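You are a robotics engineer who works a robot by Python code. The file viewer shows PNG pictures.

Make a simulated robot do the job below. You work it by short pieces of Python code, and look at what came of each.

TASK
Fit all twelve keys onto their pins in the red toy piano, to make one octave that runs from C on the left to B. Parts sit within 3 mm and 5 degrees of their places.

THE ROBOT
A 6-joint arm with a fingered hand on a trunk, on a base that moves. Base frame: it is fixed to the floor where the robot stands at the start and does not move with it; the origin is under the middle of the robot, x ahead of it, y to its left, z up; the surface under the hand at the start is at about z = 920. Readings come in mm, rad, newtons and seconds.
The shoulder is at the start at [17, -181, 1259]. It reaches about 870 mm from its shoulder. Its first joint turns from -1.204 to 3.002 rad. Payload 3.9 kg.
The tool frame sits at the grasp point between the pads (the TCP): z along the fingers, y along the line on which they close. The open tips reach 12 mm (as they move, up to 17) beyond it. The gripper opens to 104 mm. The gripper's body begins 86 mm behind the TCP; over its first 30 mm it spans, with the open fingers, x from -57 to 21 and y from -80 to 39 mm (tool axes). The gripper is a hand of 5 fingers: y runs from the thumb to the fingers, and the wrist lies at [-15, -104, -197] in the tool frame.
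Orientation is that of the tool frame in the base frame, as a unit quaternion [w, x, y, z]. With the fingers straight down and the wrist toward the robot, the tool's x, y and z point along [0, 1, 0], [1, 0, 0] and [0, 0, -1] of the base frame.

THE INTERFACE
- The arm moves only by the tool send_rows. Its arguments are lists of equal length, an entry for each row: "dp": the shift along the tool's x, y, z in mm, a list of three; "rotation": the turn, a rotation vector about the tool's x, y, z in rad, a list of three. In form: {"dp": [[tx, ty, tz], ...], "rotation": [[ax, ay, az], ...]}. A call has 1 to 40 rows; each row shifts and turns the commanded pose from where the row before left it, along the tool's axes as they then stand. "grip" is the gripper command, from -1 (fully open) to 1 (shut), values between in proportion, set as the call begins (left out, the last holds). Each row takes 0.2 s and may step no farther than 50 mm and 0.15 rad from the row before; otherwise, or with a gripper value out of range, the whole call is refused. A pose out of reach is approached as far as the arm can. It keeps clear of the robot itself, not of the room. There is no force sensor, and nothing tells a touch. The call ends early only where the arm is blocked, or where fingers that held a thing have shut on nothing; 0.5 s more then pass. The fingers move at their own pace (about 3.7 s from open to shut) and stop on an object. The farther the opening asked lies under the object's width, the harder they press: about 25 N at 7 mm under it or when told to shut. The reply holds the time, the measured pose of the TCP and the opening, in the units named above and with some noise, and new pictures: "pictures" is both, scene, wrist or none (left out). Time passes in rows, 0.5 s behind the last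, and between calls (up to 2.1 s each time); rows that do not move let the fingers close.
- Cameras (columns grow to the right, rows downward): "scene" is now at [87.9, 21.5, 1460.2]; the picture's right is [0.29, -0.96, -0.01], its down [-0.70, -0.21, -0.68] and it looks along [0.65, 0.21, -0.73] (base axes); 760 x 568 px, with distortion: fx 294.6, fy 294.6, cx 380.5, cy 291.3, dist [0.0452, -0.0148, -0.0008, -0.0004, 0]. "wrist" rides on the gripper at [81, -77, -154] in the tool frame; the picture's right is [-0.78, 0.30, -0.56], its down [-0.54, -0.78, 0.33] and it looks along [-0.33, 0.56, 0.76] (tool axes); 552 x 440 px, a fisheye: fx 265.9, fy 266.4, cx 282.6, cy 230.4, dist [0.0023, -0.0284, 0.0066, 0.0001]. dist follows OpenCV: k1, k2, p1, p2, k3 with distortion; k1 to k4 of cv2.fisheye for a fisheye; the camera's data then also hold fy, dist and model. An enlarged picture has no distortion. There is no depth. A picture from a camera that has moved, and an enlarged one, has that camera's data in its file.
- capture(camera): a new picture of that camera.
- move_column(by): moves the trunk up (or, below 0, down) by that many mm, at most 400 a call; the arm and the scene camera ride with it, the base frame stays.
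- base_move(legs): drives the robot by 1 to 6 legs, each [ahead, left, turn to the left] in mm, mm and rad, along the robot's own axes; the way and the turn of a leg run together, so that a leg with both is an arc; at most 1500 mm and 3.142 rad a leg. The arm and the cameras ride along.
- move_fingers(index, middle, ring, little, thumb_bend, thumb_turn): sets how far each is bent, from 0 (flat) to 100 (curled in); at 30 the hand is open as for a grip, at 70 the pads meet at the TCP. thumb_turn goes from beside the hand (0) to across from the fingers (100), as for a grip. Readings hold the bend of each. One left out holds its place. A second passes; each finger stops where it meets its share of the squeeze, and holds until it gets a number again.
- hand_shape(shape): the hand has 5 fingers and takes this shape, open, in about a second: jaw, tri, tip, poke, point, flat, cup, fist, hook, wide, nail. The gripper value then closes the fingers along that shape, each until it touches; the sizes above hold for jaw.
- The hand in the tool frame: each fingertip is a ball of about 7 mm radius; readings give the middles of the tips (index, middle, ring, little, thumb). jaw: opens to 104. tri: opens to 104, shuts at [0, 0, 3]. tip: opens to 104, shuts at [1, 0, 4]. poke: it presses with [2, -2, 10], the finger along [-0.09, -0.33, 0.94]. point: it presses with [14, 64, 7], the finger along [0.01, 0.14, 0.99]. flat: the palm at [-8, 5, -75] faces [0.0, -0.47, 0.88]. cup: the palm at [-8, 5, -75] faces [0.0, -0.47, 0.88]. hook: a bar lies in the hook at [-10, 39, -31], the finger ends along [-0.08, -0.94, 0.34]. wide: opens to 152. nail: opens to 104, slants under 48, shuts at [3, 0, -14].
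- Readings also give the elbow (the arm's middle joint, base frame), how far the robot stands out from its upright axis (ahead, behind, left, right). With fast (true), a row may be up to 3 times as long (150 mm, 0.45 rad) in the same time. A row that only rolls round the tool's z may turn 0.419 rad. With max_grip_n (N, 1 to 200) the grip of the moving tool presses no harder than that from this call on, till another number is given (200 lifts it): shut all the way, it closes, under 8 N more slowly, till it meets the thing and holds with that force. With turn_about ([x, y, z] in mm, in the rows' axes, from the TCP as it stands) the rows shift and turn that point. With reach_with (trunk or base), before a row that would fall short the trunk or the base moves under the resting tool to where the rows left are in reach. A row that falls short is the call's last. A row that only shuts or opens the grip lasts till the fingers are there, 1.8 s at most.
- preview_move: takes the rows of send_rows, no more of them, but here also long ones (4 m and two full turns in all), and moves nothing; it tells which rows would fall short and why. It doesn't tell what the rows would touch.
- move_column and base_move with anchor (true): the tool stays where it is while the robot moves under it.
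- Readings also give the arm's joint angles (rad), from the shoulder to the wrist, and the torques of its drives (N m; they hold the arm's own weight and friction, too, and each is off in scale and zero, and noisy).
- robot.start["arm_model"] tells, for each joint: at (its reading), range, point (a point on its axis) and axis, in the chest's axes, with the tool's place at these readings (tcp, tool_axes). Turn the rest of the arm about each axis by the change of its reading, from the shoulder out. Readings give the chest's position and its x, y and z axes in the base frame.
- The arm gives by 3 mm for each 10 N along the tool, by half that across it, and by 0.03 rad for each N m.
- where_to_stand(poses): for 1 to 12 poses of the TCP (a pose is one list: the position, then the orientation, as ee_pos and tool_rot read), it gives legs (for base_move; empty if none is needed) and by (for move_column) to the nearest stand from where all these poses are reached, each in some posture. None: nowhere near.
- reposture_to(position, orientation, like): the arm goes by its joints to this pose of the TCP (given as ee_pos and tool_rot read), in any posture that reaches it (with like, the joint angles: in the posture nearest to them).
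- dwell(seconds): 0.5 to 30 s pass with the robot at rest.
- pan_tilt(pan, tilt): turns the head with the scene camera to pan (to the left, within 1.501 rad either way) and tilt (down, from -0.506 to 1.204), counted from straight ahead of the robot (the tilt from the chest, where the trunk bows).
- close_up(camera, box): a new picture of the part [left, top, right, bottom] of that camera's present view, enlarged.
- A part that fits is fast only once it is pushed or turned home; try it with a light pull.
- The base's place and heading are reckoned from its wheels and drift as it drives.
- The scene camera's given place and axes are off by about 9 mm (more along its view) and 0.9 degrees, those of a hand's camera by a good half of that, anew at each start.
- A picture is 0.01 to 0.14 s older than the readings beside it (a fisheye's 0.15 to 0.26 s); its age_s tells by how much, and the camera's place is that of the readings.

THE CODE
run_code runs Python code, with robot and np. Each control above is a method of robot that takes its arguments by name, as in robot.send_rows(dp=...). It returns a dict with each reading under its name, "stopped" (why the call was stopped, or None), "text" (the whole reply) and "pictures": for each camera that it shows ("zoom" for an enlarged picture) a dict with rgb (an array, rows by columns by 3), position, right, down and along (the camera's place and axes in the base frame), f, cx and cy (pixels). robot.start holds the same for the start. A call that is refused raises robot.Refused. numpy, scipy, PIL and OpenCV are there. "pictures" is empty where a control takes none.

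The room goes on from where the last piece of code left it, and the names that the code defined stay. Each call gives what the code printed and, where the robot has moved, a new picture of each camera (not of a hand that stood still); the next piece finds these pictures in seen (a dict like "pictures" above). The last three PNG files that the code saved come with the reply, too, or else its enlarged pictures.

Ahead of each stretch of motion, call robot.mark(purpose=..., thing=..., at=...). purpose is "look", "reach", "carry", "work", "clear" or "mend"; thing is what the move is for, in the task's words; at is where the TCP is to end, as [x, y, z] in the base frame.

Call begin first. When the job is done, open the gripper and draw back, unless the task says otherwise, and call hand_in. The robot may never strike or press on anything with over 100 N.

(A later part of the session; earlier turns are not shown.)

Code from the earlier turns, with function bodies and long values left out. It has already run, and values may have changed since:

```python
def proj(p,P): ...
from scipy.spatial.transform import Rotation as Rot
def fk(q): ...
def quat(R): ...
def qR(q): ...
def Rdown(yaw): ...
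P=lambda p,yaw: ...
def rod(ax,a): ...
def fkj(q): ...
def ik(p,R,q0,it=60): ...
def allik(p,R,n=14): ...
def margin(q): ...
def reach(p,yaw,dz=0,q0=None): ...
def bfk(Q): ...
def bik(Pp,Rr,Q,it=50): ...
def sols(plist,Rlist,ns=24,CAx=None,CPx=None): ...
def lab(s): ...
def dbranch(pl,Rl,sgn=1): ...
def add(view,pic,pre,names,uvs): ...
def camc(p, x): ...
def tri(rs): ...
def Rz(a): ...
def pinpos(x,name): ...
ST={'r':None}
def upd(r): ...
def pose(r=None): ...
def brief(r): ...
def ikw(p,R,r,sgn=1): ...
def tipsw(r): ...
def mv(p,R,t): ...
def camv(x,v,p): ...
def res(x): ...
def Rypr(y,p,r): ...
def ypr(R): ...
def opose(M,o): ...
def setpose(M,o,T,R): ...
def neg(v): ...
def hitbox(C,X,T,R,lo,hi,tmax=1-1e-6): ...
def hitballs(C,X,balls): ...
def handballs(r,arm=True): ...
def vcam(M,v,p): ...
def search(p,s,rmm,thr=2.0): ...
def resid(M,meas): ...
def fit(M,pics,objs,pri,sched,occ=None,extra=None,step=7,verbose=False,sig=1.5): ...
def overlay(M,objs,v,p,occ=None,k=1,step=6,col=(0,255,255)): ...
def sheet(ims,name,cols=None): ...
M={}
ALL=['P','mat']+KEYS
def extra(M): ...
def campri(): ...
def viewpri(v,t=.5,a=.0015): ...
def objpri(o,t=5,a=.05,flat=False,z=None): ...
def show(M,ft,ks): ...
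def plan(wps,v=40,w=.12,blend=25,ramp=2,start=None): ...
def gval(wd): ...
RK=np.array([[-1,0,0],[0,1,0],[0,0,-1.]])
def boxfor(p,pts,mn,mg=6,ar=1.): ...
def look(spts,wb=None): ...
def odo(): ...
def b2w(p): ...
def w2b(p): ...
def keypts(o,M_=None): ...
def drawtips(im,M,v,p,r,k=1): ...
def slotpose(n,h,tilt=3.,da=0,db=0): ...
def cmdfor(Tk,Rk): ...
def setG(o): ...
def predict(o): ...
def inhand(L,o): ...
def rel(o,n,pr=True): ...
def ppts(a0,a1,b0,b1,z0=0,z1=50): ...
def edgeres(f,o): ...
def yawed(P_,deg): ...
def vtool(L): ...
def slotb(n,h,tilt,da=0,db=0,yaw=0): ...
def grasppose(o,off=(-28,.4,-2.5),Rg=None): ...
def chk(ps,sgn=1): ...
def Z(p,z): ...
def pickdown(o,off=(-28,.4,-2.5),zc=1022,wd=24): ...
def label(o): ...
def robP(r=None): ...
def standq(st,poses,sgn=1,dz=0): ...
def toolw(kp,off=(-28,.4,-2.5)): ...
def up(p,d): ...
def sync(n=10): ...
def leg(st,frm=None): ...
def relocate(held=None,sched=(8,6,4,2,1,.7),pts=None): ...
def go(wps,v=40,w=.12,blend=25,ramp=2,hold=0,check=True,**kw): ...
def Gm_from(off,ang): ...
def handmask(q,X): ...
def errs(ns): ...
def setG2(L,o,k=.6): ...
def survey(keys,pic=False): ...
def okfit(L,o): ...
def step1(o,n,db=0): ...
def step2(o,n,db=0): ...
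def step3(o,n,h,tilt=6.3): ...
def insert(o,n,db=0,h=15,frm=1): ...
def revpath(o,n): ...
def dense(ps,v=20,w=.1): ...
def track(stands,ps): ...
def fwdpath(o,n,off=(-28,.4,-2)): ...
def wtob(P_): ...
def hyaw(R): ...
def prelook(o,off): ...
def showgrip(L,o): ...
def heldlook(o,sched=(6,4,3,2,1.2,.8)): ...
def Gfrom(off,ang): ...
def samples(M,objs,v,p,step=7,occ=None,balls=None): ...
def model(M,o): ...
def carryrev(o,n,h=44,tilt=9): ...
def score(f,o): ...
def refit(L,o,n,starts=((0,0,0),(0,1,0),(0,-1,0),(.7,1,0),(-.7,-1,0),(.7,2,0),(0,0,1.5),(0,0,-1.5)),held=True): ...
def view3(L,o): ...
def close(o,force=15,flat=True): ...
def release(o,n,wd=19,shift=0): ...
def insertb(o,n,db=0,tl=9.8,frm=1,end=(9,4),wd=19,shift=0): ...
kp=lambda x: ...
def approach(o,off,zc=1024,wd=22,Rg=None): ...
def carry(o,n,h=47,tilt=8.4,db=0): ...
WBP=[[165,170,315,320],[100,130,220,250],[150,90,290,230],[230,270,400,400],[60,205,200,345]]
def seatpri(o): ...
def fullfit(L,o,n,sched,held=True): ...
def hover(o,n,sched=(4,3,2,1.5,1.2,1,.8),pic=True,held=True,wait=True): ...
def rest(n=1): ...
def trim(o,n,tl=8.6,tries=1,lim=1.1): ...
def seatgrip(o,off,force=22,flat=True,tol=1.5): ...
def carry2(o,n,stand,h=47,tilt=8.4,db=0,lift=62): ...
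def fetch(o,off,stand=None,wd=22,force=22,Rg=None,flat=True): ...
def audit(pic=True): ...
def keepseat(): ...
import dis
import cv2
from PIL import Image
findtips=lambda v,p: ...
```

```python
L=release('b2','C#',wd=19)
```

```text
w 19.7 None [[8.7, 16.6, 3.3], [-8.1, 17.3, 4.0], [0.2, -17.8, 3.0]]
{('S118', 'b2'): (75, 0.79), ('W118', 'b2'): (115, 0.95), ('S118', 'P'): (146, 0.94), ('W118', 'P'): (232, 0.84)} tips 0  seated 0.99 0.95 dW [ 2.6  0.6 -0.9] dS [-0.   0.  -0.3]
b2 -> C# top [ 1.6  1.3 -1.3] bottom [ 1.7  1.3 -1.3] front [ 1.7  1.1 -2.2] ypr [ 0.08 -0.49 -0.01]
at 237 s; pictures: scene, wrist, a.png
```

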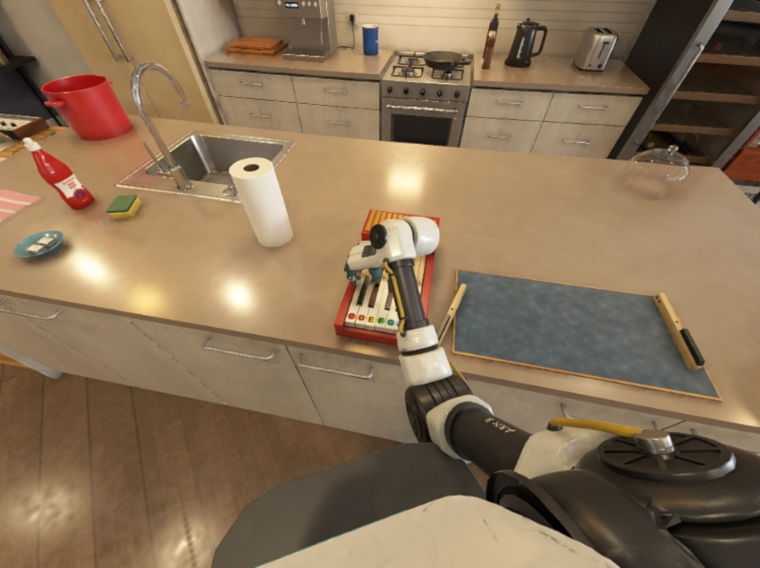

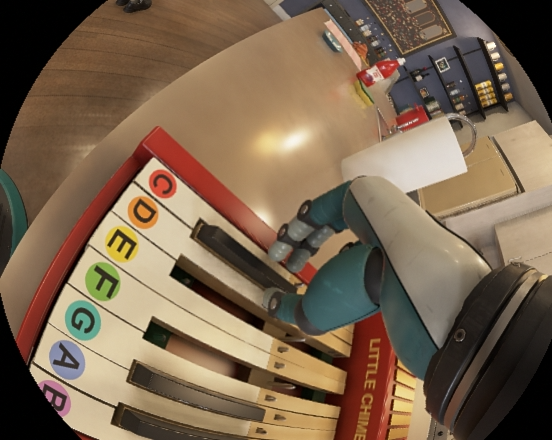

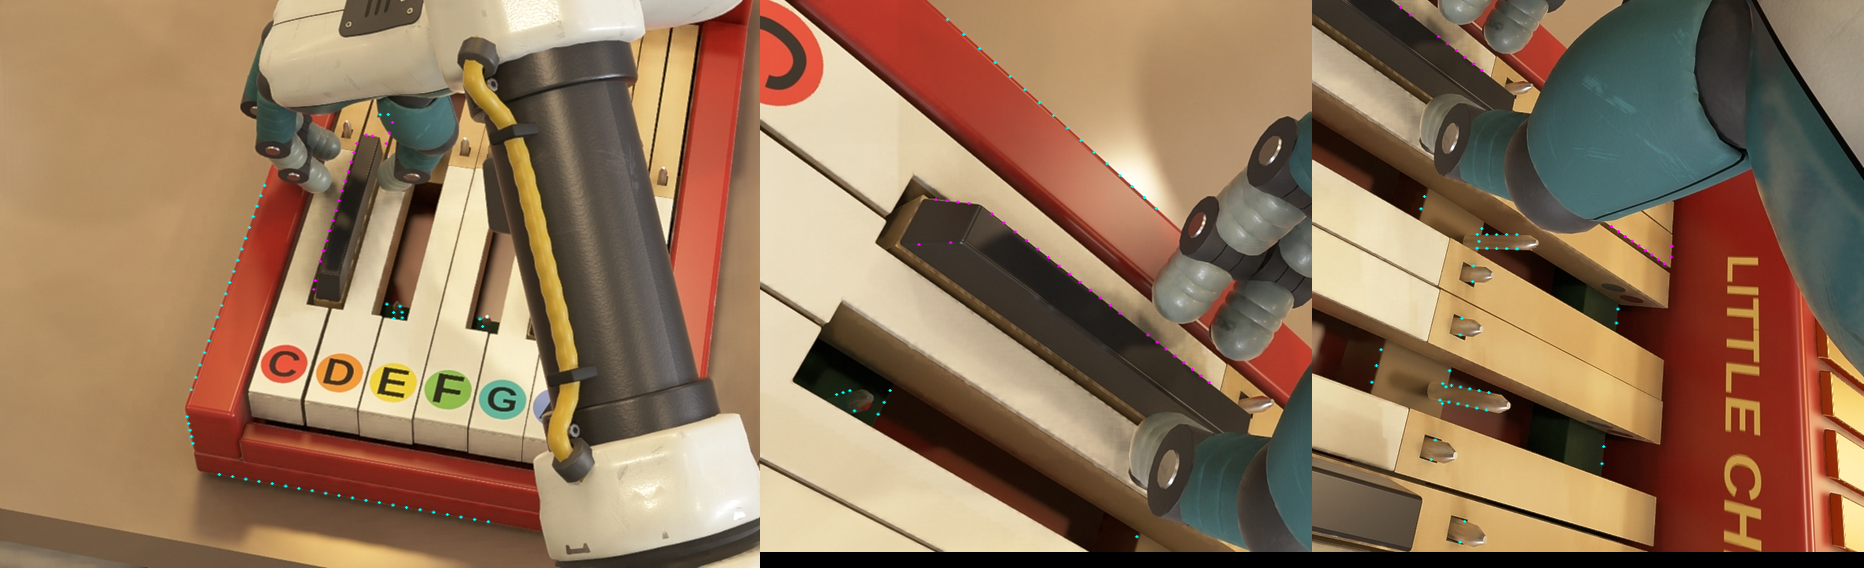

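```python
from scipy.optimize import least_squares
setpose(M,'b2',*slotb('C#',.5,0))
print({k:round(float(v),2) for k,v in M.items() if '.' not in k})
print({k:round(float(v),2) for k,v in M.items() if k.split('.')[0] in ('K','k','p','g')})
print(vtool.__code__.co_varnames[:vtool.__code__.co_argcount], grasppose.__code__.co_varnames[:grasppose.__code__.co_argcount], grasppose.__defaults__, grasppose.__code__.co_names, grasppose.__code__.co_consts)
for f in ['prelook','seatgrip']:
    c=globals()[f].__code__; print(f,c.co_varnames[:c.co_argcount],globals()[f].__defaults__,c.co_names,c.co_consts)
sheet([p['rgb'] for v,p in L['pics'][2:]],'a.png')
```

```text
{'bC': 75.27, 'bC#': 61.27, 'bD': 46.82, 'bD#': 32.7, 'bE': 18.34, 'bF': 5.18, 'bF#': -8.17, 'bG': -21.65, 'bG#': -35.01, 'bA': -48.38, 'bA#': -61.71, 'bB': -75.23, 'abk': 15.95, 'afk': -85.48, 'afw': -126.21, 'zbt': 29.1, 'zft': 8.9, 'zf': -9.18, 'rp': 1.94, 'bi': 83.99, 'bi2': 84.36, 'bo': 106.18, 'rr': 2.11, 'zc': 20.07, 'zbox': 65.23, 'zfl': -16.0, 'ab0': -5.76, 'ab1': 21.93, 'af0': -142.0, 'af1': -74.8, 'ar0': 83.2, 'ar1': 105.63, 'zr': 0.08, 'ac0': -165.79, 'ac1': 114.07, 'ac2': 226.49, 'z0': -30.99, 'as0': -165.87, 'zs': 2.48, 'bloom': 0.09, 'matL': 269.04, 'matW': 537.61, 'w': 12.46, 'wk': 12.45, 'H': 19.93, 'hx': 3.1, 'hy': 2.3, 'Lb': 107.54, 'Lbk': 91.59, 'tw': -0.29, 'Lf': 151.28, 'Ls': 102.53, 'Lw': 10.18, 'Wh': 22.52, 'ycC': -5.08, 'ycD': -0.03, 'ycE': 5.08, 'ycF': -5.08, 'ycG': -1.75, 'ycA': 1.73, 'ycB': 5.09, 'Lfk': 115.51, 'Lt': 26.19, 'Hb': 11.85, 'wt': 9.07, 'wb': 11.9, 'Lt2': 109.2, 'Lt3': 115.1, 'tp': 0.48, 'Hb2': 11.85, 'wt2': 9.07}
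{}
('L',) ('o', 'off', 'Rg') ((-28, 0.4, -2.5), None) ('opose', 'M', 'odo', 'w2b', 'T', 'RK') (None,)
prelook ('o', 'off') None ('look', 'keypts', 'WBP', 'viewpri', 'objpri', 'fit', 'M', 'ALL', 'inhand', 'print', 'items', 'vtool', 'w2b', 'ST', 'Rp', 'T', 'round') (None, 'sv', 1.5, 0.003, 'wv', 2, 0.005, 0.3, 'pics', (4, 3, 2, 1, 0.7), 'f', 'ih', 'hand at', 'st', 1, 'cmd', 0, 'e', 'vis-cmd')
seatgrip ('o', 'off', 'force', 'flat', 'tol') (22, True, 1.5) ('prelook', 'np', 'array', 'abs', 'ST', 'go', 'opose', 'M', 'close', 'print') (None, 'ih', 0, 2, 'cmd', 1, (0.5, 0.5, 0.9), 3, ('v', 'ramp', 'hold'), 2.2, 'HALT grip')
at 237 s; pictures: none, as the robot has not moved
```

```python
print([(v,p['rgb'].shape,p['f']) for v,p in L['pics']])
zw=robot.close_up(camera='wrist',box=[250,160,400,280])['pictures']['zoom']
zs=robot.close_up(camera='scene',box=[320,215,447,310])['pictures']['zoom']
Image.fromarray(cv2.resize(zw['rgb'],None,fx=2,fy=2,interpolation=cv2.INTER_CUBIC)).save('zw.png')
Image.fromarray(cv2.resize(zs['rgb'][100:500,50:550],None,fx=2,fy=2,interpolation=cv2.INTER_CUBIC)).save('zs.png')
```

```text
[('S118', (568, 760, 3), 1644.8), ('S118', (568, 760, 3), 1780.4), ('W118', (552, 552, 3), 883.5), ('W118', (552, 552, 3), 857.3), ('W118', (552, 552, 3), 851.3), ('W118', (552, 552, 3), 690.3), ('W118', (552, 552, 3), 587.0)]
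at 237 s; pictures: zw.png, zs.png
```

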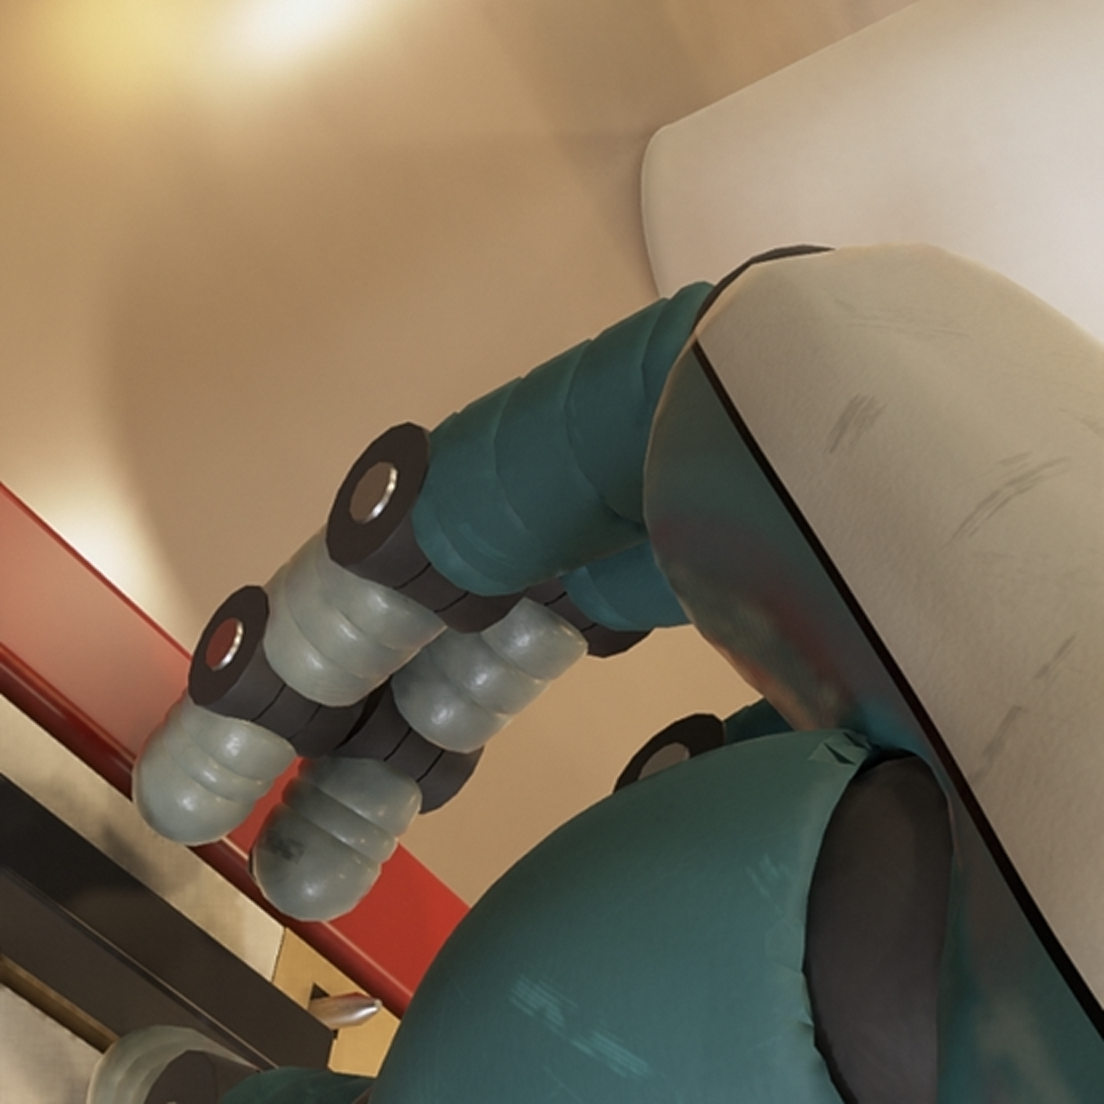

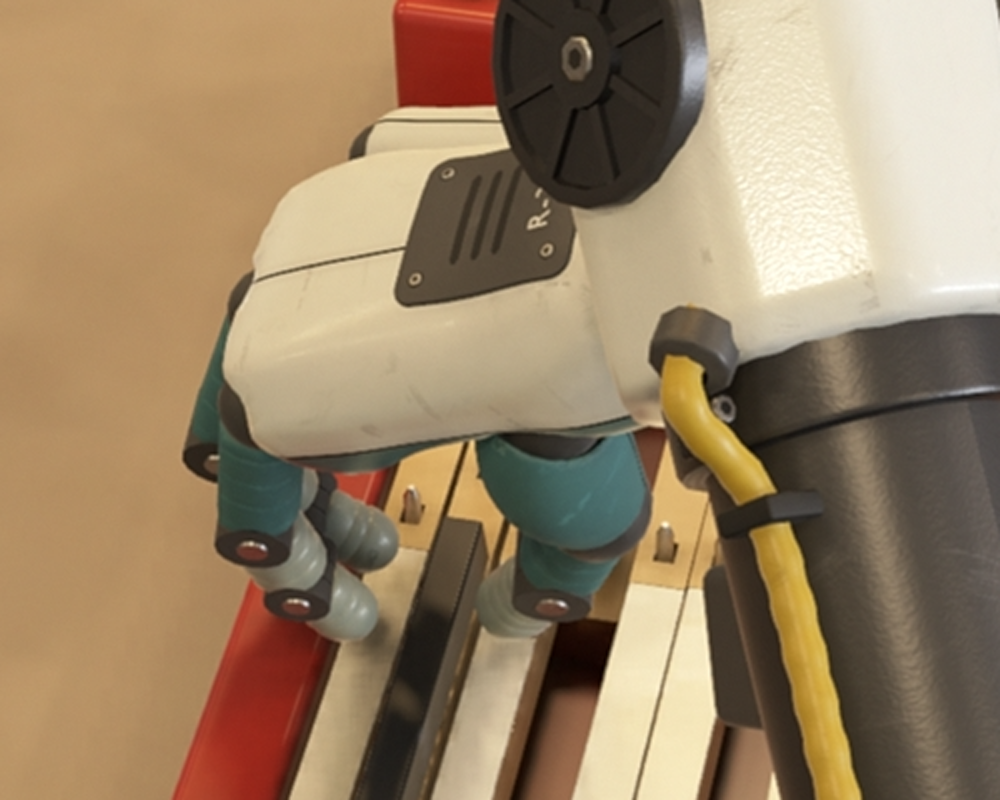

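```python
def rayof(p,u,v):
    d=np.array(p['along'])+np.array(p['right'])*(u-p['cx'])/p['f']+np.array(p['down'])*(v-p['cy'])/p['f']
    return np.array(p['position']),d/np.linalg.norm(d)
def tri2(uw,us):
    cw=vcam(M,L['wv'],zw); cs=vcam(M,L['sv'],zs)
    r_=least_squares(lambda x:np.r_[proj(cw,x)[0]-np.array(uw)/2,proj(cs,x)[0]-(np.array(us)/2+[50,100])],vtool(L)[0])
    pv,Rv=vtool(L); return Rv.T@(r_.x-pv),r_.fun.round(1)
try:
    print(tri2((225,645),(297,605)),tri2((374,492),(252,549)),tri2((195,785),(352,614)))
except Exception as e:
    print('err',e)
    rr=ST['r']; pe=np.array(rr['ee_pos']); q=rr['tool_rot']; Re=Rot.from_quat([*q[1:],q[0]]).as_matrix()
    for uw,us in [((225,645),(297,605)),((374,492),(252,549)),((195,785),(352,614))]:
        o1,d1=rayof(zw,*(np.array(uw)/2)); o2,d2=rayof(zs,*(np.array(us)/2+[50,100]))
        t=np.linalg.lstsq(np.c_[d1,-d2],o2-o1,rcond=None)[0]
        print(Re.T@(o1+t[0]*d1-pe),Re.T@(o2+t[1]*d2-pe))
print(RK, ST['r']['fingertips'])
```

```text
(array([ 18.028,  24.142, -10.968]), array([-0.5, -0.1,  0.1, -1. ])) (array([ 19.951,  31.445, -35.42 ]), array([-0.5, -0.2,  0.2, -1.2])) (array([10.692, 14.66 ,  0.419]), array([-1.6, -0.4,  0.4, -3.2]))
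[[-1.  0.  0.]
 [ 0.  1.  0.]
 [ 0.  0. -1.]] [[8.7, 16.6, 3.3], [-8.1, 17.3, 4.0], [-24.9, -6.5, -56.1], [-35.2, -8.0, -62.8], [0.2, -17.8, 3.0]]
at 237 s; pictures: none, as the robot has not moved
```

```python
Rx5=Rot.from_euler('x',5,degrees=True).as_matrix()
OF1=(-44,1.3,8.1)
g0=grasppose('b1',OF1); g1=grasppose('b1',OF1,Rx5@RK)
print(g0[0].round(1),g0[1].round(3)); print(g1[0].round(1),g1[1].round(3))
print(ST['cmd'][0].round(1),ST['cmd'][1].round(3))
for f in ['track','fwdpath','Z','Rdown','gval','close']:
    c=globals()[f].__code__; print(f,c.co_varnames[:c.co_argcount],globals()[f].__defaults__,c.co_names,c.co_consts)
import io,contextlib
buf=io.StringIO()
with contextlib.redirect_stdout(buf): dis.dis(fetch)
s=buf.getvalue()
import re
out=[]
for l in s.splitlines():
    m=re.match(r'\s*(\d+)?\s+(?:L\d+:)?\s*([A-Z_]+)\s*(\d+)?\s*(\(.*\))?',l)
    if m:
        if m.group(1): out.append('\n'+m.group(1)+':')
        op=m.group(2)
        out.append((m.group(4) or '')[1:-1] if op.startswith('LOAD') else op.replace('BINARY_','').replace('STORE_FAST','=').replace('BUILD_','')+(m.group(4) or m.group(3) or ''))
print(' '.join(out))
```

```text
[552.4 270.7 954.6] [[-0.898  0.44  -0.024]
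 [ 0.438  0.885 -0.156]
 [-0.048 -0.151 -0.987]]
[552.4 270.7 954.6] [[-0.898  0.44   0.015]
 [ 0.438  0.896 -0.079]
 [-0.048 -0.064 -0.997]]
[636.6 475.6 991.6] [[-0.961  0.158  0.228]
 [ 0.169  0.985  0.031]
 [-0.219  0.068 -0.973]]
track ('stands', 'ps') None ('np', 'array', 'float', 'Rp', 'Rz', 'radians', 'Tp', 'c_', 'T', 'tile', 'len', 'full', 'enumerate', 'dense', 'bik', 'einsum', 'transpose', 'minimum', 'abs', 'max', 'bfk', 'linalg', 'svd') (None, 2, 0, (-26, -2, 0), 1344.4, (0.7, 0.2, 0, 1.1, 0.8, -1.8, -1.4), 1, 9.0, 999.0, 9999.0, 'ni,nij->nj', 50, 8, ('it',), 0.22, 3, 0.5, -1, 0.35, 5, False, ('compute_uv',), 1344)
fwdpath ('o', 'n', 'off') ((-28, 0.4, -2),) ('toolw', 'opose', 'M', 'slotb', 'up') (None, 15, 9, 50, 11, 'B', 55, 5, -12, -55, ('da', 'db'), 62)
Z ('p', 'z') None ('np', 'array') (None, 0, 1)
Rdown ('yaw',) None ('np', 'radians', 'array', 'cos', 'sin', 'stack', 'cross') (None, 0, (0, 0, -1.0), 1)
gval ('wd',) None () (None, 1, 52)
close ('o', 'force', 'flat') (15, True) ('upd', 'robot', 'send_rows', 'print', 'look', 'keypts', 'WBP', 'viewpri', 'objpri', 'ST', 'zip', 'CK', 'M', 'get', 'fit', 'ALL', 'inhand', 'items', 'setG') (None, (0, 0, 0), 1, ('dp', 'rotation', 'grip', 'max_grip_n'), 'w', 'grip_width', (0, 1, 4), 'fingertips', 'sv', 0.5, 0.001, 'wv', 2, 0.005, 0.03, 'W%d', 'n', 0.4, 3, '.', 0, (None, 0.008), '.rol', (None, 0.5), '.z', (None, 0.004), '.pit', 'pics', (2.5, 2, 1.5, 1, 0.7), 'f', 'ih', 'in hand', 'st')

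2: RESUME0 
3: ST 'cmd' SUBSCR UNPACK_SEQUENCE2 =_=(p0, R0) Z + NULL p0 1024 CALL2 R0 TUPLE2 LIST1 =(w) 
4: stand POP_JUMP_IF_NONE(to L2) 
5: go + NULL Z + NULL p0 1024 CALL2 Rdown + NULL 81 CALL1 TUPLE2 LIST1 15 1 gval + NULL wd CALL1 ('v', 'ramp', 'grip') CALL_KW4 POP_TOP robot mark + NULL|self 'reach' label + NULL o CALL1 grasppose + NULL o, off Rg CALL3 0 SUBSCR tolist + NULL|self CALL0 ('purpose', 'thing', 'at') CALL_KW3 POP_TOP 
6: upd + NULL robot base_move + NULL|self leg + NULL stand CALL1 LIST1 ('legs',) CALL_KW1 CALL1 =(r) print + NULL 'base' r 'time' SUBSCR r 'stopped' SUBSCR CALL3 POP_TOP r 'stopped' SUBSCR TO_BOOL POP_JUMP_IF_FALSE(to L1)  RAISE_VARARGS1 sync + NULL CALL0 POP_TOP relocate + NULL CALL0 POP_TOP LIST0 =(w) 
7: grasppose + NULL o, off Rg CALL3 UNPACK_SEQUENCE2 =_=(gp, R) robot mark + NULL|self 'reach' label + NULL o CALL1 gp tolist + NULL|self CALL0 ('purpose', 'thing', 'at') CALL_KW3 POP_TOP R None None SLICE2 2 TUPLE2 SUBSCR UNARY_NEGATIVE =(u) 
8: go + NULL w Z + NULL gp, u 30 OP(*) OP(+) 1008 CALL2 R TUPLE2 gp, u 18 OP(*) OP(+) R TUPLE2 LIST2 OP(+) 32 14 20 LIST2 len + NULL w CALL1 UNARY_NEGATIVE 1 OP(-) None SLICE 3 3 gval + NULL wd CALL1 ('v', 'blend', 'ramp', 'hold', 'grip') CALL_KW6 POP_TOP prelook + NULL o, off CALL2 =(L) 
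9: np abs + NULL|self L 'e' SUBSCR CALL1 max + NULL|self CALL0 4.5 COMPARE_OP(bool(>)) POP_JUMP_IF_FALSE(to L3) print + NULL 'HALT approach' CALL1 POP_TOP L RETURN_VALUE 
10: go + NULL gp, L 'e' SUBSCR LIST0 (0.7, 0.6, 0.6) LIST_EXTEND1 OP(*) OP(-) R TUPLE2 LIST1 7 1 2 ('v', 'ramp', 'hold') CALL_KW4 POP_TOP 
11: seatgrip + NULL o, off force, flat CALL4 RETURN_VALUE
at 237 s; pictures: none, as the robot has not moved
```

```python
L=fetch('b1',OF1,wd=20,Rg=Rx5@RK,flat=False)
print(L.get('ih'))
showgrip(L,'b1')
```

```text
rows 15 t 240.6 pos [552.  272.3 973.8] err [-0.1  0.2  1.3] [-0.09 -0.2   0.04] w 19.2 trunk 9.0 q [ 0.04  0.62  2.09  0.91 -1.48 -0.43]
hand at [-41.9  -3.1  27.7] [-0.09  0.03 -4.93] {('S119', 'b1'): (140, 0.94), ('W119', 'b1'): (401, 0.94)}
vis-cmd [ 1.1 -3.   1.9]
rows 6 t 242.2 pos [550.8 271.5 953.8] err [-1.1 -1.1  0.3] [ 0.11 -0.37 -0.07] w 19.3 trunk 9.0 q [ 0.02  0.59  2.06  0.88 -1.45 -0.48]
hand at [-43.4   0.4   8.6] [-0.04  0.01 -5.04] {('S120', 'b1'): (127, 0.89), ('W120', 'b1'): (389, 0.91)}
vis-cmd [ 1.  -2.6  1.3]
w 2.7 [[3.0, 8.0, 5.2], [-11.0, 9.3, 3.7], [-2.1, -11.1, 2.7]]
in hand [-43.3   1.9   7.3] [ 3.13 -2.26 -4.56] {('S121', 'b1'): (103, 0.44), ('W121', 'b1'): (339, 0.75)}
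(array([-43.3,   1.9,   7.3]), array([ 3.13, -2.26, -4.56]))
at 244 s; pictures: scene, wrist, a.png
```

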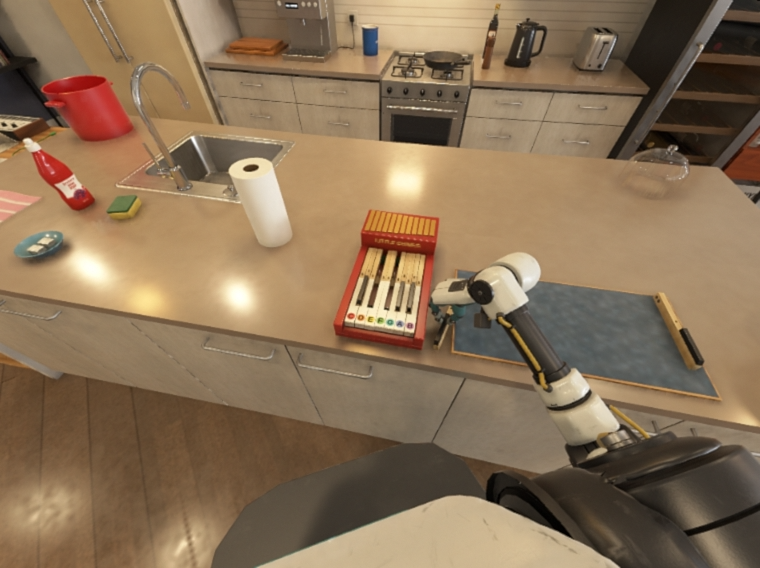

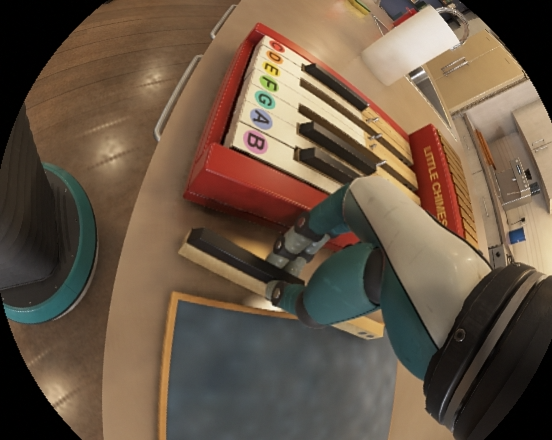

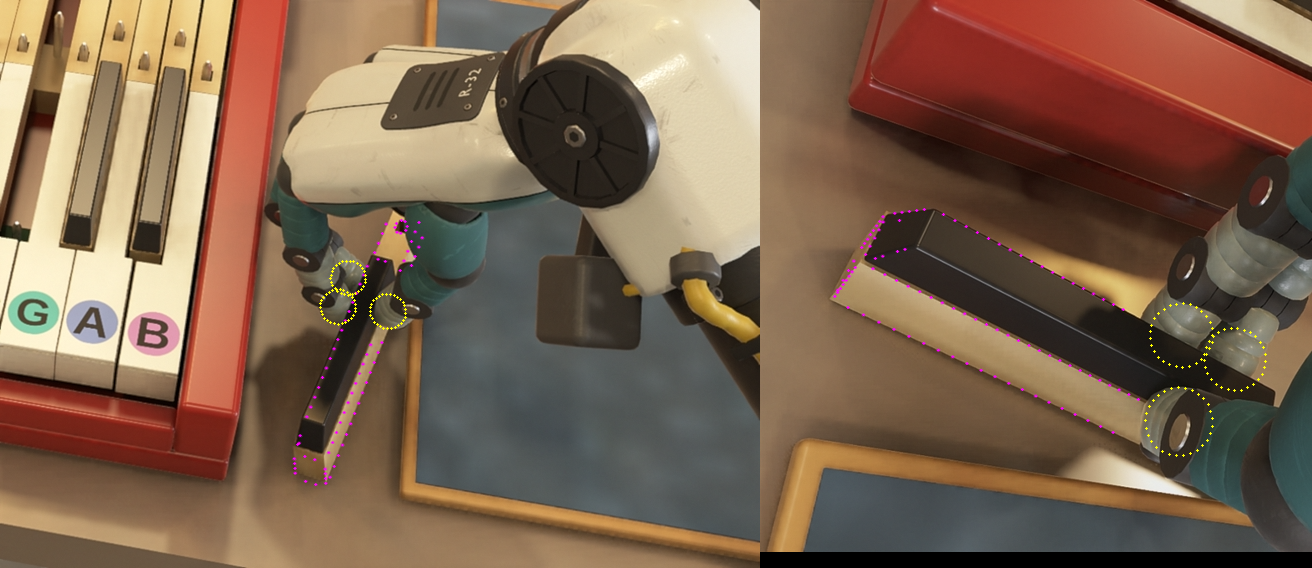

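```python
rest()
print(ST['r']['fingertips'],ST['r']['grip_width'])
def regrip_look(o):
    L=look(keypts(o),WBP)
    pr={**viewpri(L['sv'],.7,.0015),**viewpri(L['wv'],2,.005),**objpri(o,3,.05)}
    L['f']=fit(M,L['pics'],[o,'P'],pr,(3,2,1.5,1,.8),occ=ALL)
    L['ih']=inhand(L,o); print('in hand',L['ih'],L['f']['st']); return L
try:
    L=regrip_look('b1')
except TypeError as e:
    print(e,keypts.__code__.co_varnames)
showgrip(L,'b1')
```

```text
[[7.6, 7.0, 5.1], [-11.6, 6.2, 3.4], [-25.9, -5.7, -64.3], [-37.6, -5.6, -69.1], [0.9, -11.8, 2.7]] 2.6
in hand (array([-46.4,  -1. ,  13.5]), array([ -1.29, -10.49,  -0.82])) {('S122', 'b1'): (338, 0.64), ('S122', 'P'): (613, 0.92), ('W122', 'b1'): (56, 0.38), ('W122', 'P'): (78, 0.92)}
at 244 s; pictures: scene, wrist, a.png
```

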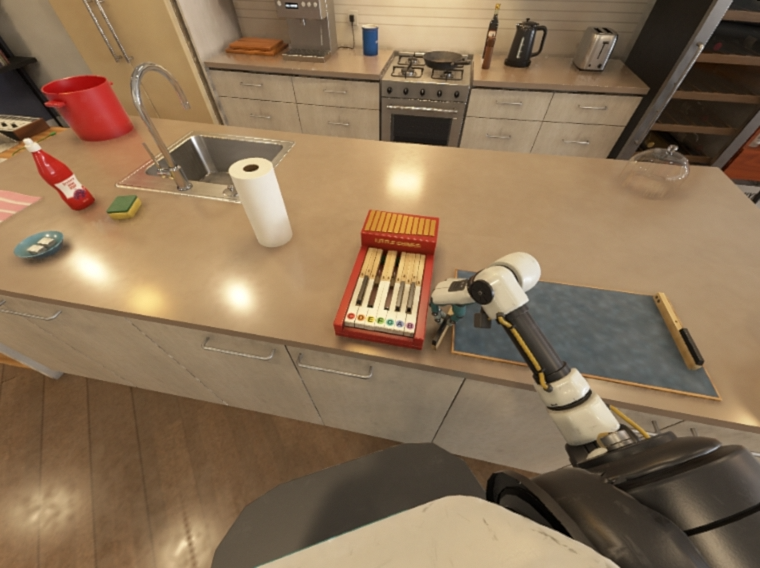

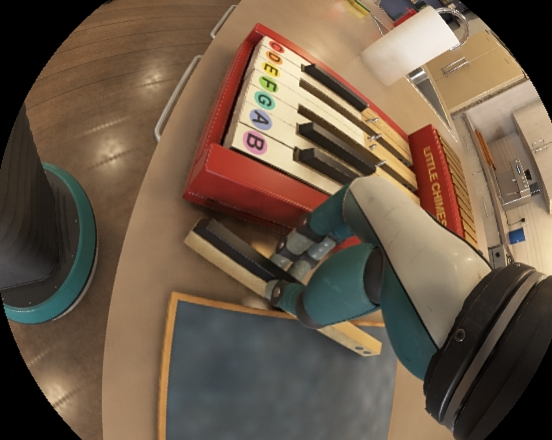

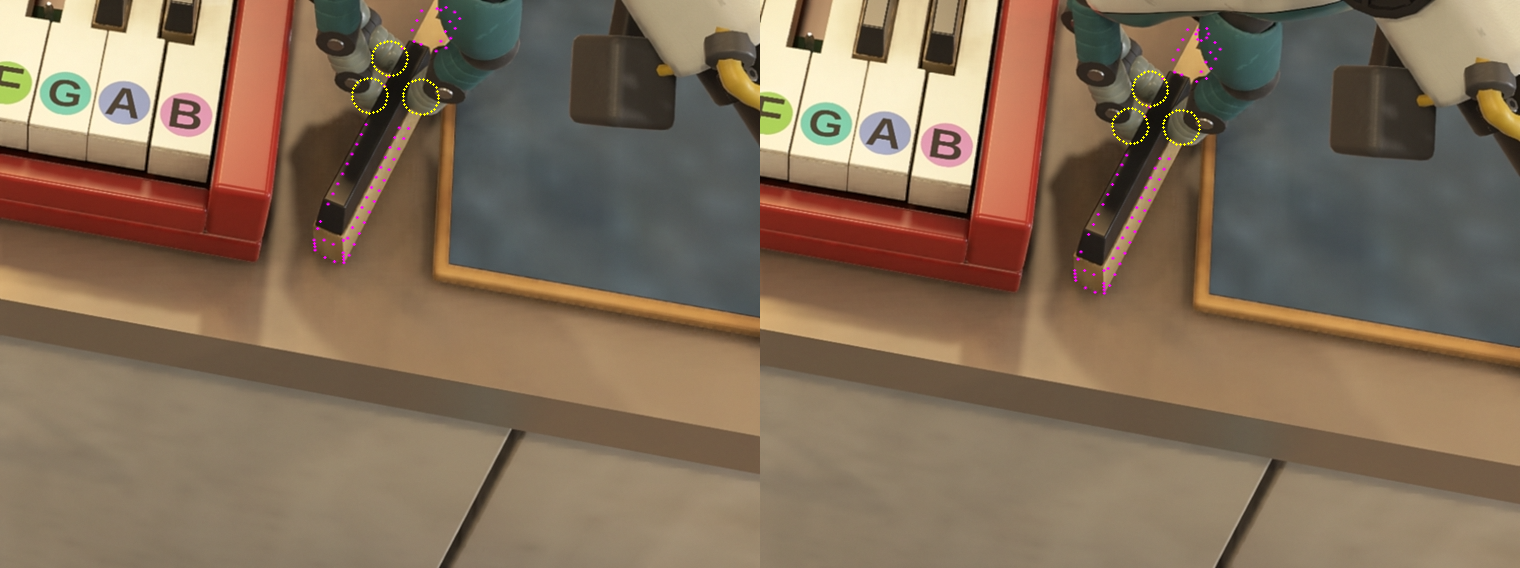

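```python
def src(fn):
    buf=io.StringIO()
    with contextlib.redirect_stdout(buf): dis.dis(fn,depth=0)
    out=[]
    for l in buf.getvalue().splitlines():
        m=re.match(r'\s*(\d+)?\s+(?:L\d+:)?\s*([A-Z_]+)\s*(\d+)?\s*(\(.*\))?',l)
        if m:
            if m.group(1): out.append('\n'+m.group(1)+':')
            op=m.group(2)
            out.append((m.group(4) or '')[1:-1].replace(' + NULL','').replace('|self','') if op.startswith('LOAD') else op.replace('BINARY_','').replace('STORE_FAST','=').replace('BUILD_','')+(m.group(4) or m.group(3) or ''))
    print(' '.join(out))
src(close); src(Gfrom); src(predict); src(carry2); print(WBP)
```

```text
2: RESUME0 
3: upd robot send_rows LIST0 (0, 0, 0) LIST_EXTEND1 LIST1 LIST0 (0, 0, 0) LIST_EXTEND1 LIST1 1 force ('dp', 'rotation', 'grip', 'max_grip_n') CALL_KW4 CALL1 =(r) print 'w' r 'grip_width' SUBSCR (0, 1, 4) GET_ITER i SWAP2 LIST0 SWAP2 GET_ITER FOR_ITER(to L3) =_LOAD_FAST(i, r) 'fingertips' SUBSCR i SUBSCR LIST_APPEND2 JUMP_BACKWARD(to L2) END_FOR POP_TOP SWAP2 =(i) CALL3 POP_TOP 
4: look keypts o CALL1 LIST1 WBP CALL2 =(L) MAP0 viewpri L 'sv' SUBSCR 0.5 0.001 CALL3 DICT_UPDATE1 viewpri L 'wv' SUBSCR 2 0.005 CALL3 DICT_UPDATE1 objpri o 2 0.03 CALL3 DICT_UPDATE1 =(pr) 
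5: 'W%d' ST 'n' SUBSCR 1 OP(-) OP(%) =(pw) 
6: zip CK 0.4 LIST1 3 OP(*) 0.001 LIST1 3 OP(*) OP(+) CALL2 GET_ITER FOR_ITER(to L6) UNPACK_SEQUENCE2 =_=(k, sd) M get pw '.' OP(+) k OP(+) 0 CALL2 sd TUPLE2 pr, L 'wv' SUBSCR '.' OP(+) k OP(+) STORE_SUBSCR M get pw '.' OP(+) k OP(+) 0 CALL2 M L 'wv' SUBSCR '.' OP(+) k OP(+) STORE_SUBSCR JUMP_BACKWARD(to L5) END_FOR POP_TOP 
7: (None, 0.008) pr, o '.rol' OP(+) STORE_SUBSCR 
8: flat TO_BOOL POP_JUMP_IF_FALSE(to L7) (None, 0.5) pr, o '.z' OP(+) STORE_SUBSCR (None, 0.004) pr, o '.pit' OP(+) STORE_SUBSCR 
9: fit M L 'pics' SUBSCR ALL pr LIST0 (2.5, 2, 1.5, 1, 0.7) LIST_EXTEND1 CALL5 =_LOAD_FAST(f, f) L 'f' STORE_SUBSCR inhand L, o CALL2 L 'ih' STORE_SUBSCR print 'in hand' LIST1 L 'ih' SUBSCR LIST_EXTEND1 f 'st' SUBSCR items CALL0 GET_ITER k v SWAP3 MAP0 SWAP2 GET_ITER FOR_ITER(to L12) UNPACK_SEQUENCE2 =_=(k, v) k 1 SUBSCR o COMPARE_OP(bool(==)) POP_JUMP_IF_TRUE(to L11) JUMP_BACKWARD(to L9) k, v MAP_ADD2 JUMP_BACKWARD(to L9) END_FOR POP_TOP SWAP3 =(v) =(k) LIST_APPEND1 CALL_INTRINSIC_1 CALL_FUNCTION_EX0 POP_TOP setG o CALL1 POP_TOP 
10: L RETURN_VALUE POP_TOP 
3: SWAP2 =(i) RERAISE0 POP_TOP 
9: SWAP3 =(v) =(k) RERAISE0 L1 L8 L11

5: RESUME0 
6: Gm_from off, ang CALL2 POP_TOP ST 'Gm' SUBSCR UNPACK_SEQUENCE2 =_=(t, Rg) t RK T EM OP(@) OP(+) Rg TUPLE2 ST 'G' STORE_SUBSCR t RK T LIST0 (1, -0.6, 0.8) LIST_EXTEND1 OP(@) OP(+) Rg TUPLE2 ST 'Gm' STORE_SUBSCR RETURN_CONST(None)

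11: RESUME0 
12: pose CALL0 UNPACK_SEQUENCE2 =_=(p, R) ST 'Gm' SUBSCR UNPACK_SEQUENCE2 =_=(t, Rg) setpose M o b2w p, R t OP(@) OP(+) CALL1 odo CALL0 0 SUBSCR R OP(@) Rg OP(@) CALL4 POP_TOP RETURN_CONST(None)

2: RESUME0 
3: ST 'cmd' SUBSCR UNPACK_SEQUENCE2 =_=(p0, R0) robot mark 'carry' label o CALL1 cmdfor slotb n 15 6 CALL3 CALL_FUNCTION_EX0 0 SUBSCR tolist CALL0 ('purpose', 'thing', 'at') CALL_KW3 POP_TOP 
4: LIST0 =(w) 
5: stand POP_JUMP_IF_NONE(to L2) 
6: go p0 0 0 lift LIST3 OP(+) R0 TUPLE2 LIST1 20 2 ('v', 'ramp') CALL_KW3 POP_TOP setpose M o LIST0 (0, 0, 0) LIST_EXTEND1 np eye 3 CALL1 CALL4 POP_TOP 
7: upd robot base_move leg stand CALL1 LIST1 ('legs',) CALL_KW1 CALL1 =(r) print 'base' r 'time' SUBSCR r 'stopped' SUBSCR r 'grip_width' SUBSCR CALL4 POP_TOP r 'stopped' SUBSCR TO_BOOL POP_JUMP_IF_FALSE(to L1)  RAISE_VARARGS1 sync CALL0 POP_TOP relocate o CALL1 POP_TOP JUMP_FORWARD(to L3) 
8: p0 0 0 lift LIST3 OP(+) R0 TUPLE2 LIST1 =(w) 
9: cmdfor slotb n, h tilt, db ('db',) CALL_KW4 CALL_FUNCTION_EX0 =(hv) cmdfor slotb n, h 11 OP(+) tilt 1 OP(-) -4 -6 ('da', 'db') CALL_KW5 CALL_FUNCTION_EX0 =(pre) cmdfor slotb 'B' h 9 OP(+) 4 -12 -55 ('da', 'db') CALL_KW5 CALL_FUNCTION_EX0 =(mid) 
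10: go w, mid pre, hv LIST3 OP(+) 30 LIST0 (26, 30, 8) LIST_EXTEND1 len w CALL1 UNARY_NEGATIVE 2 OP(-) None SLICE 3 4 ('v', 'blend', 'ramp', 'hold') CALL_KW5 RETURN_VALUE
[[165, 170, 315, 320], [100, 130, 220, 250], [150, 90, 290, 230], [230, 270, 400, 400], [60, 205, 200, 345]]
at 244 s; pictures: none, as the robot has not moved
```

```python
def multifit(L,o,starts,base=True):
    pr={**viewpri(L['sv'],.7,.0015),**viewpri(L['wv'],2,.005)}
    if base: fit(M,L['pics'],['P'],pr,(3,2,1.5,1,.8),occ=ALL)
    pv,Rv=vtool(L); res=[]
    for off,ang in starts:
        Rk=Rv@RK.T@Rot.from_euler('ZYX',ang,degrees=True).as_matrix(); setpose(M,o,pv-Rk@np.array(off,float),Rk)
        f_=fit(M,L['pics'],[o],objpri(o,2,.05),(2.5,2,1.5,1,.8),occ=ALL)
        sc=sum(a*q for (v,k),(a,q) in f_['st'].items()); res.append((sc,opose(M,o),inhand(L,o),f_))
    res.sort(key=lambda x:-x[0])
    for x in res[:3]: print(round(x[0]),x[2],x[3]['st'])
    setpose(M,o,*res[0][1]); L['ih']=res[0][2]; L['f']=res[0][3]; return L
Gfrom(np.array((-43.3,1.5,7.5)),np.array((-4,0,-4))); predict('b1')
L=look([keypts('b1')],WBP)
L=multifit(L,'b1',[((-43.3,1.5,7.5),(y,p_,r_)) for y in (-7,-4.5,-2) for p_ in (-1.5,.5) for r_ in (-5,)])
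showgrip(L,'b1')
```

```text
389 (array([-44.1,   1.4,   8.8]), array([-4.12, -0.71, -4.92])) {('S123', 'b1'): (52, 0.42), ('W123', 'b1'): (404, 0.91)}
388 (array([-44.1,   1.4,   8.8]), array([-4.1 , -0.68, -4.9 ])) {('S123', 'b1'): (50, 0.4), ('W123', 'b1'): (404, 0.91)}
388 (array([-44.1,   1.3,   9. ]), array([-4.14, -0.76, -4.96])) {('S123', 'b1'): (51, 0.39), ('W123', 'b1'): (404, 0.91)}
at 244 s; pictures: a.png
```

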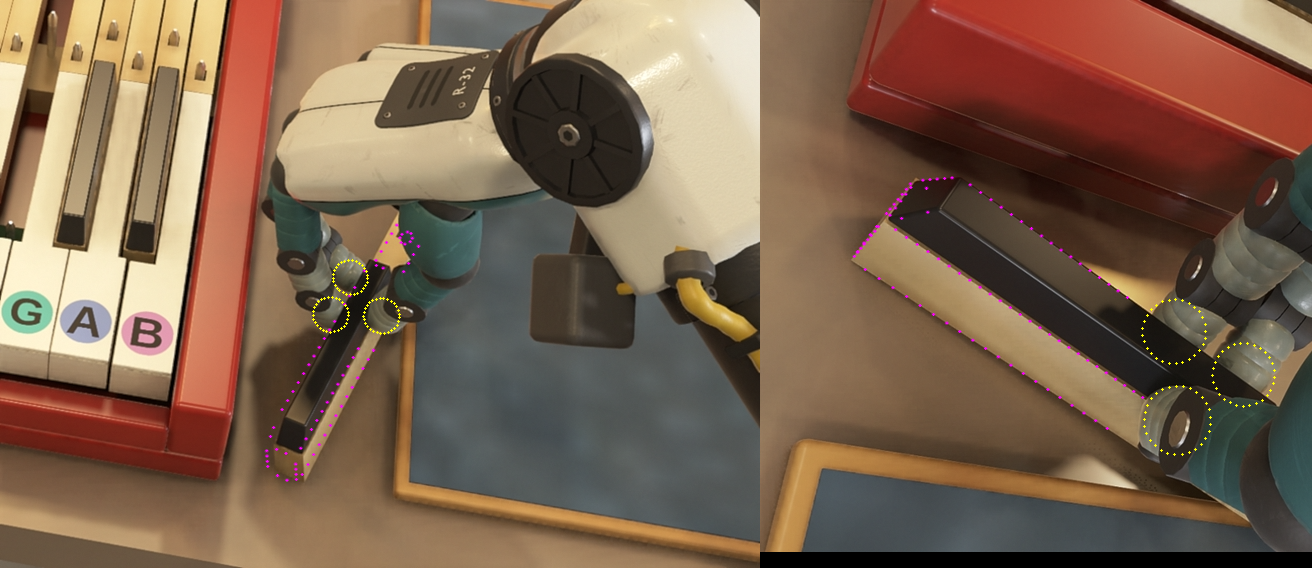

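```python
src(rest)
for i in range(3):
    rest(); r=ST['r']; print(r['time'],[r['fingertips'][k] for k in (0,1,4)],r['grip_width'])
L=look([keypts('b1')],WBP)
L=multifit(L,'b1',[((-43.8,1.5,8),(y,-.5,-5)) for y in (-5,-2.5,0,2.5)])
showgrip(L,'b1')
```

```text
27: RESUME0 upd robot send_rows LIST0 (0, 0, 0) LIST_EXTEND1 LIST1 n OP(*) LIST0 (0, 0, 0) LIST_EXTEND1 LIST1 n OP(*) ('dp', 'rotation') CALL_KW2 CALL1 RETURN_VALUE
244.6 [[4.8, 7.7, 5.0], [-11.6, 6.2, 3.4], [-0.5, -11.5, 3.8]] 2.8
245.3 [[7.4, 4.5, 4.7], [-10.2, 8.6, 4.1], [-3.7, -12.8, 3.1]] 1.8
245.9 [[3.3, 5.2, 3.7], [-7.0, 8.5, 4.7], [-6.3, -12.3, 3.1]] 2.1
62 (array([-45.8,   1. ,   9.4]), array([ 2.39, -1.91, -4.15])) {('S124', 'b1'): (26, 0.54), ('W124', 'b1'): (121, 0.4)}
49 (array([-46.9,   2.2,   9.4]), array([ 0.83, -1.17, -5.57])) {('S124', 'b1'): (24, 0.33), ('W124', 'b1'): (110, 0.37)}
32 (array([-43.3,   2.2,   7.2]), array([-4.9 ,  0.27, -2.7 ])) {('S124', 'b1'): (24, 0.54), ('W124', 'b1'): (52, 0.37)}
at 246 s; pictures: scene, wrist, a.png
```

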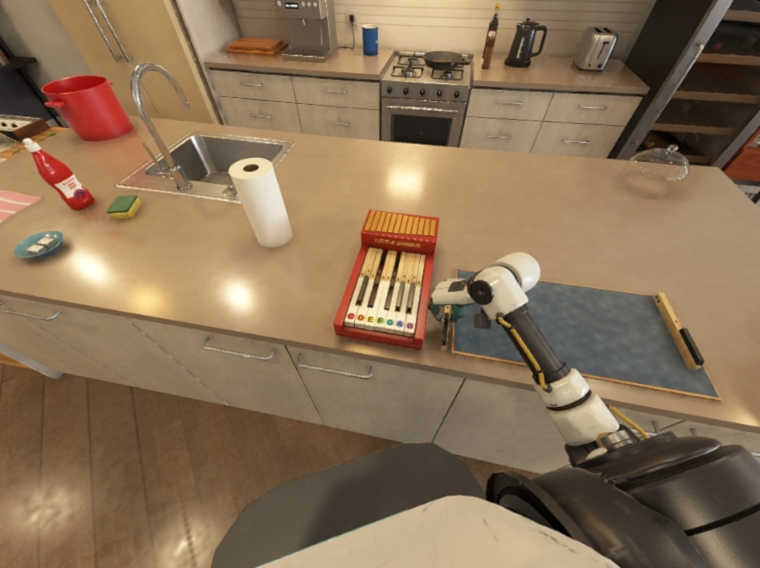

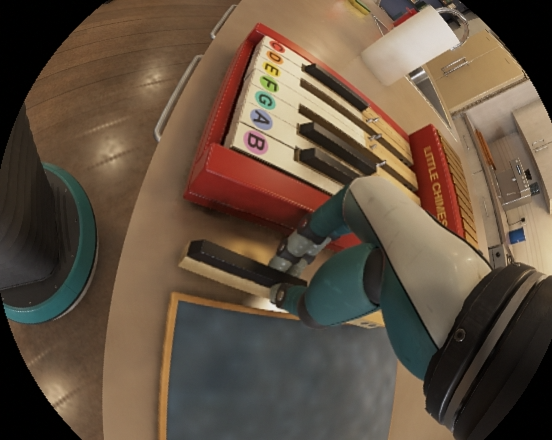

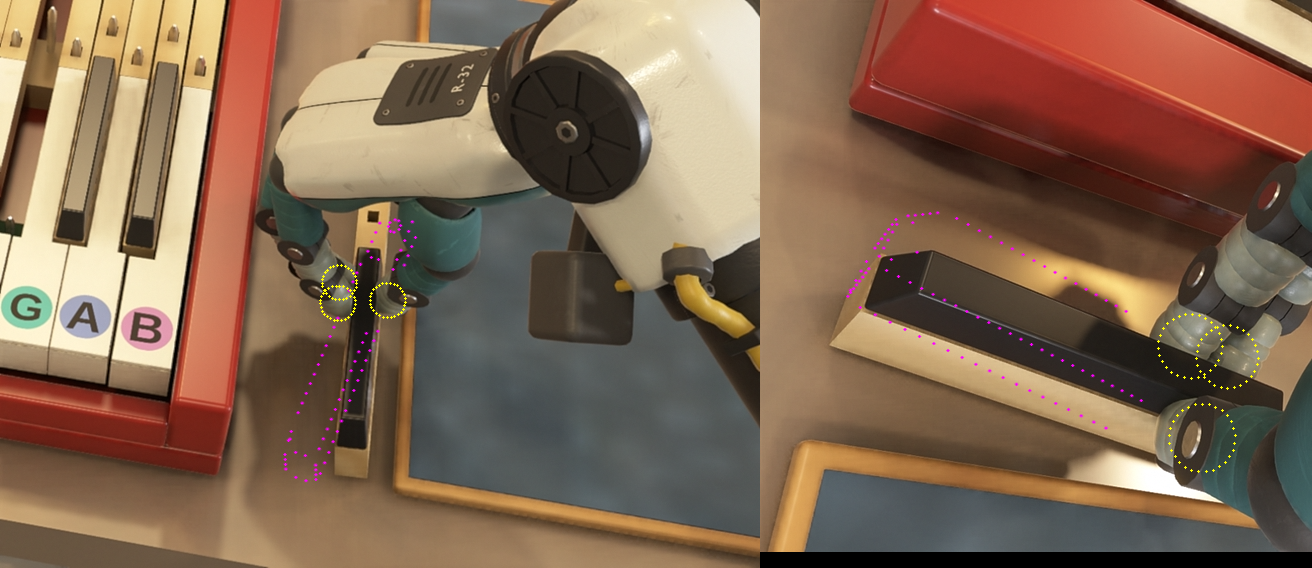

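```python
robot.mark(purpose='mend',thing=label('b1'),at=ST['cmd'][0].tolist())
r=upd(robot.send_rows(dp=[[0,0,0]]*3,rotation=[[0,0,0]]*3,grip=gval(22)))
print(r['time'],[r['fingertips'][k] for k in (0,1,4)],r['grip_width'])
Gfrom(np.array((-44,1.5,8.5)),np.array((17,0,0))); predict('b1')
L=look([keypts('b1')],WBP)
L=multifit(L,'b1',[((-44,yy,8.5),(y,1,r_)) for y in (13,16,19,22) for yy in (0,2.5) for r_ in (-4,4)])
showgrip(L,'b1')
```

```text
247.9 [[8.6, 18.8, 3.8], [-9.1, 17.3, 4.0], [-1.3, -18.6, 2.9]] 23.4
429 (array([-46.4,   3.4,  10. ]), array([14.58,  1.55,  4.6 ])) {('S125', 'b1'): (167, 0.83), ('W125', 'b1'): (309, 0.94)}
429 (array([-46.4,   3.4,  10. ]), array([14.59,  1.58,  4.6 ])) {('S125', 'b1'): (167, 0.83), ('W125', 'b1'): (309, 0.94)}
428 (array([-46.4,   3.5,  10. ]), array([14.58,  1.58,  4.65])) {('S125', 'b1'): (166, 0.83), ('W125', 'b1'): (309, 0.94)}
at 248 s; pictures: scene, wrist, a.png
```

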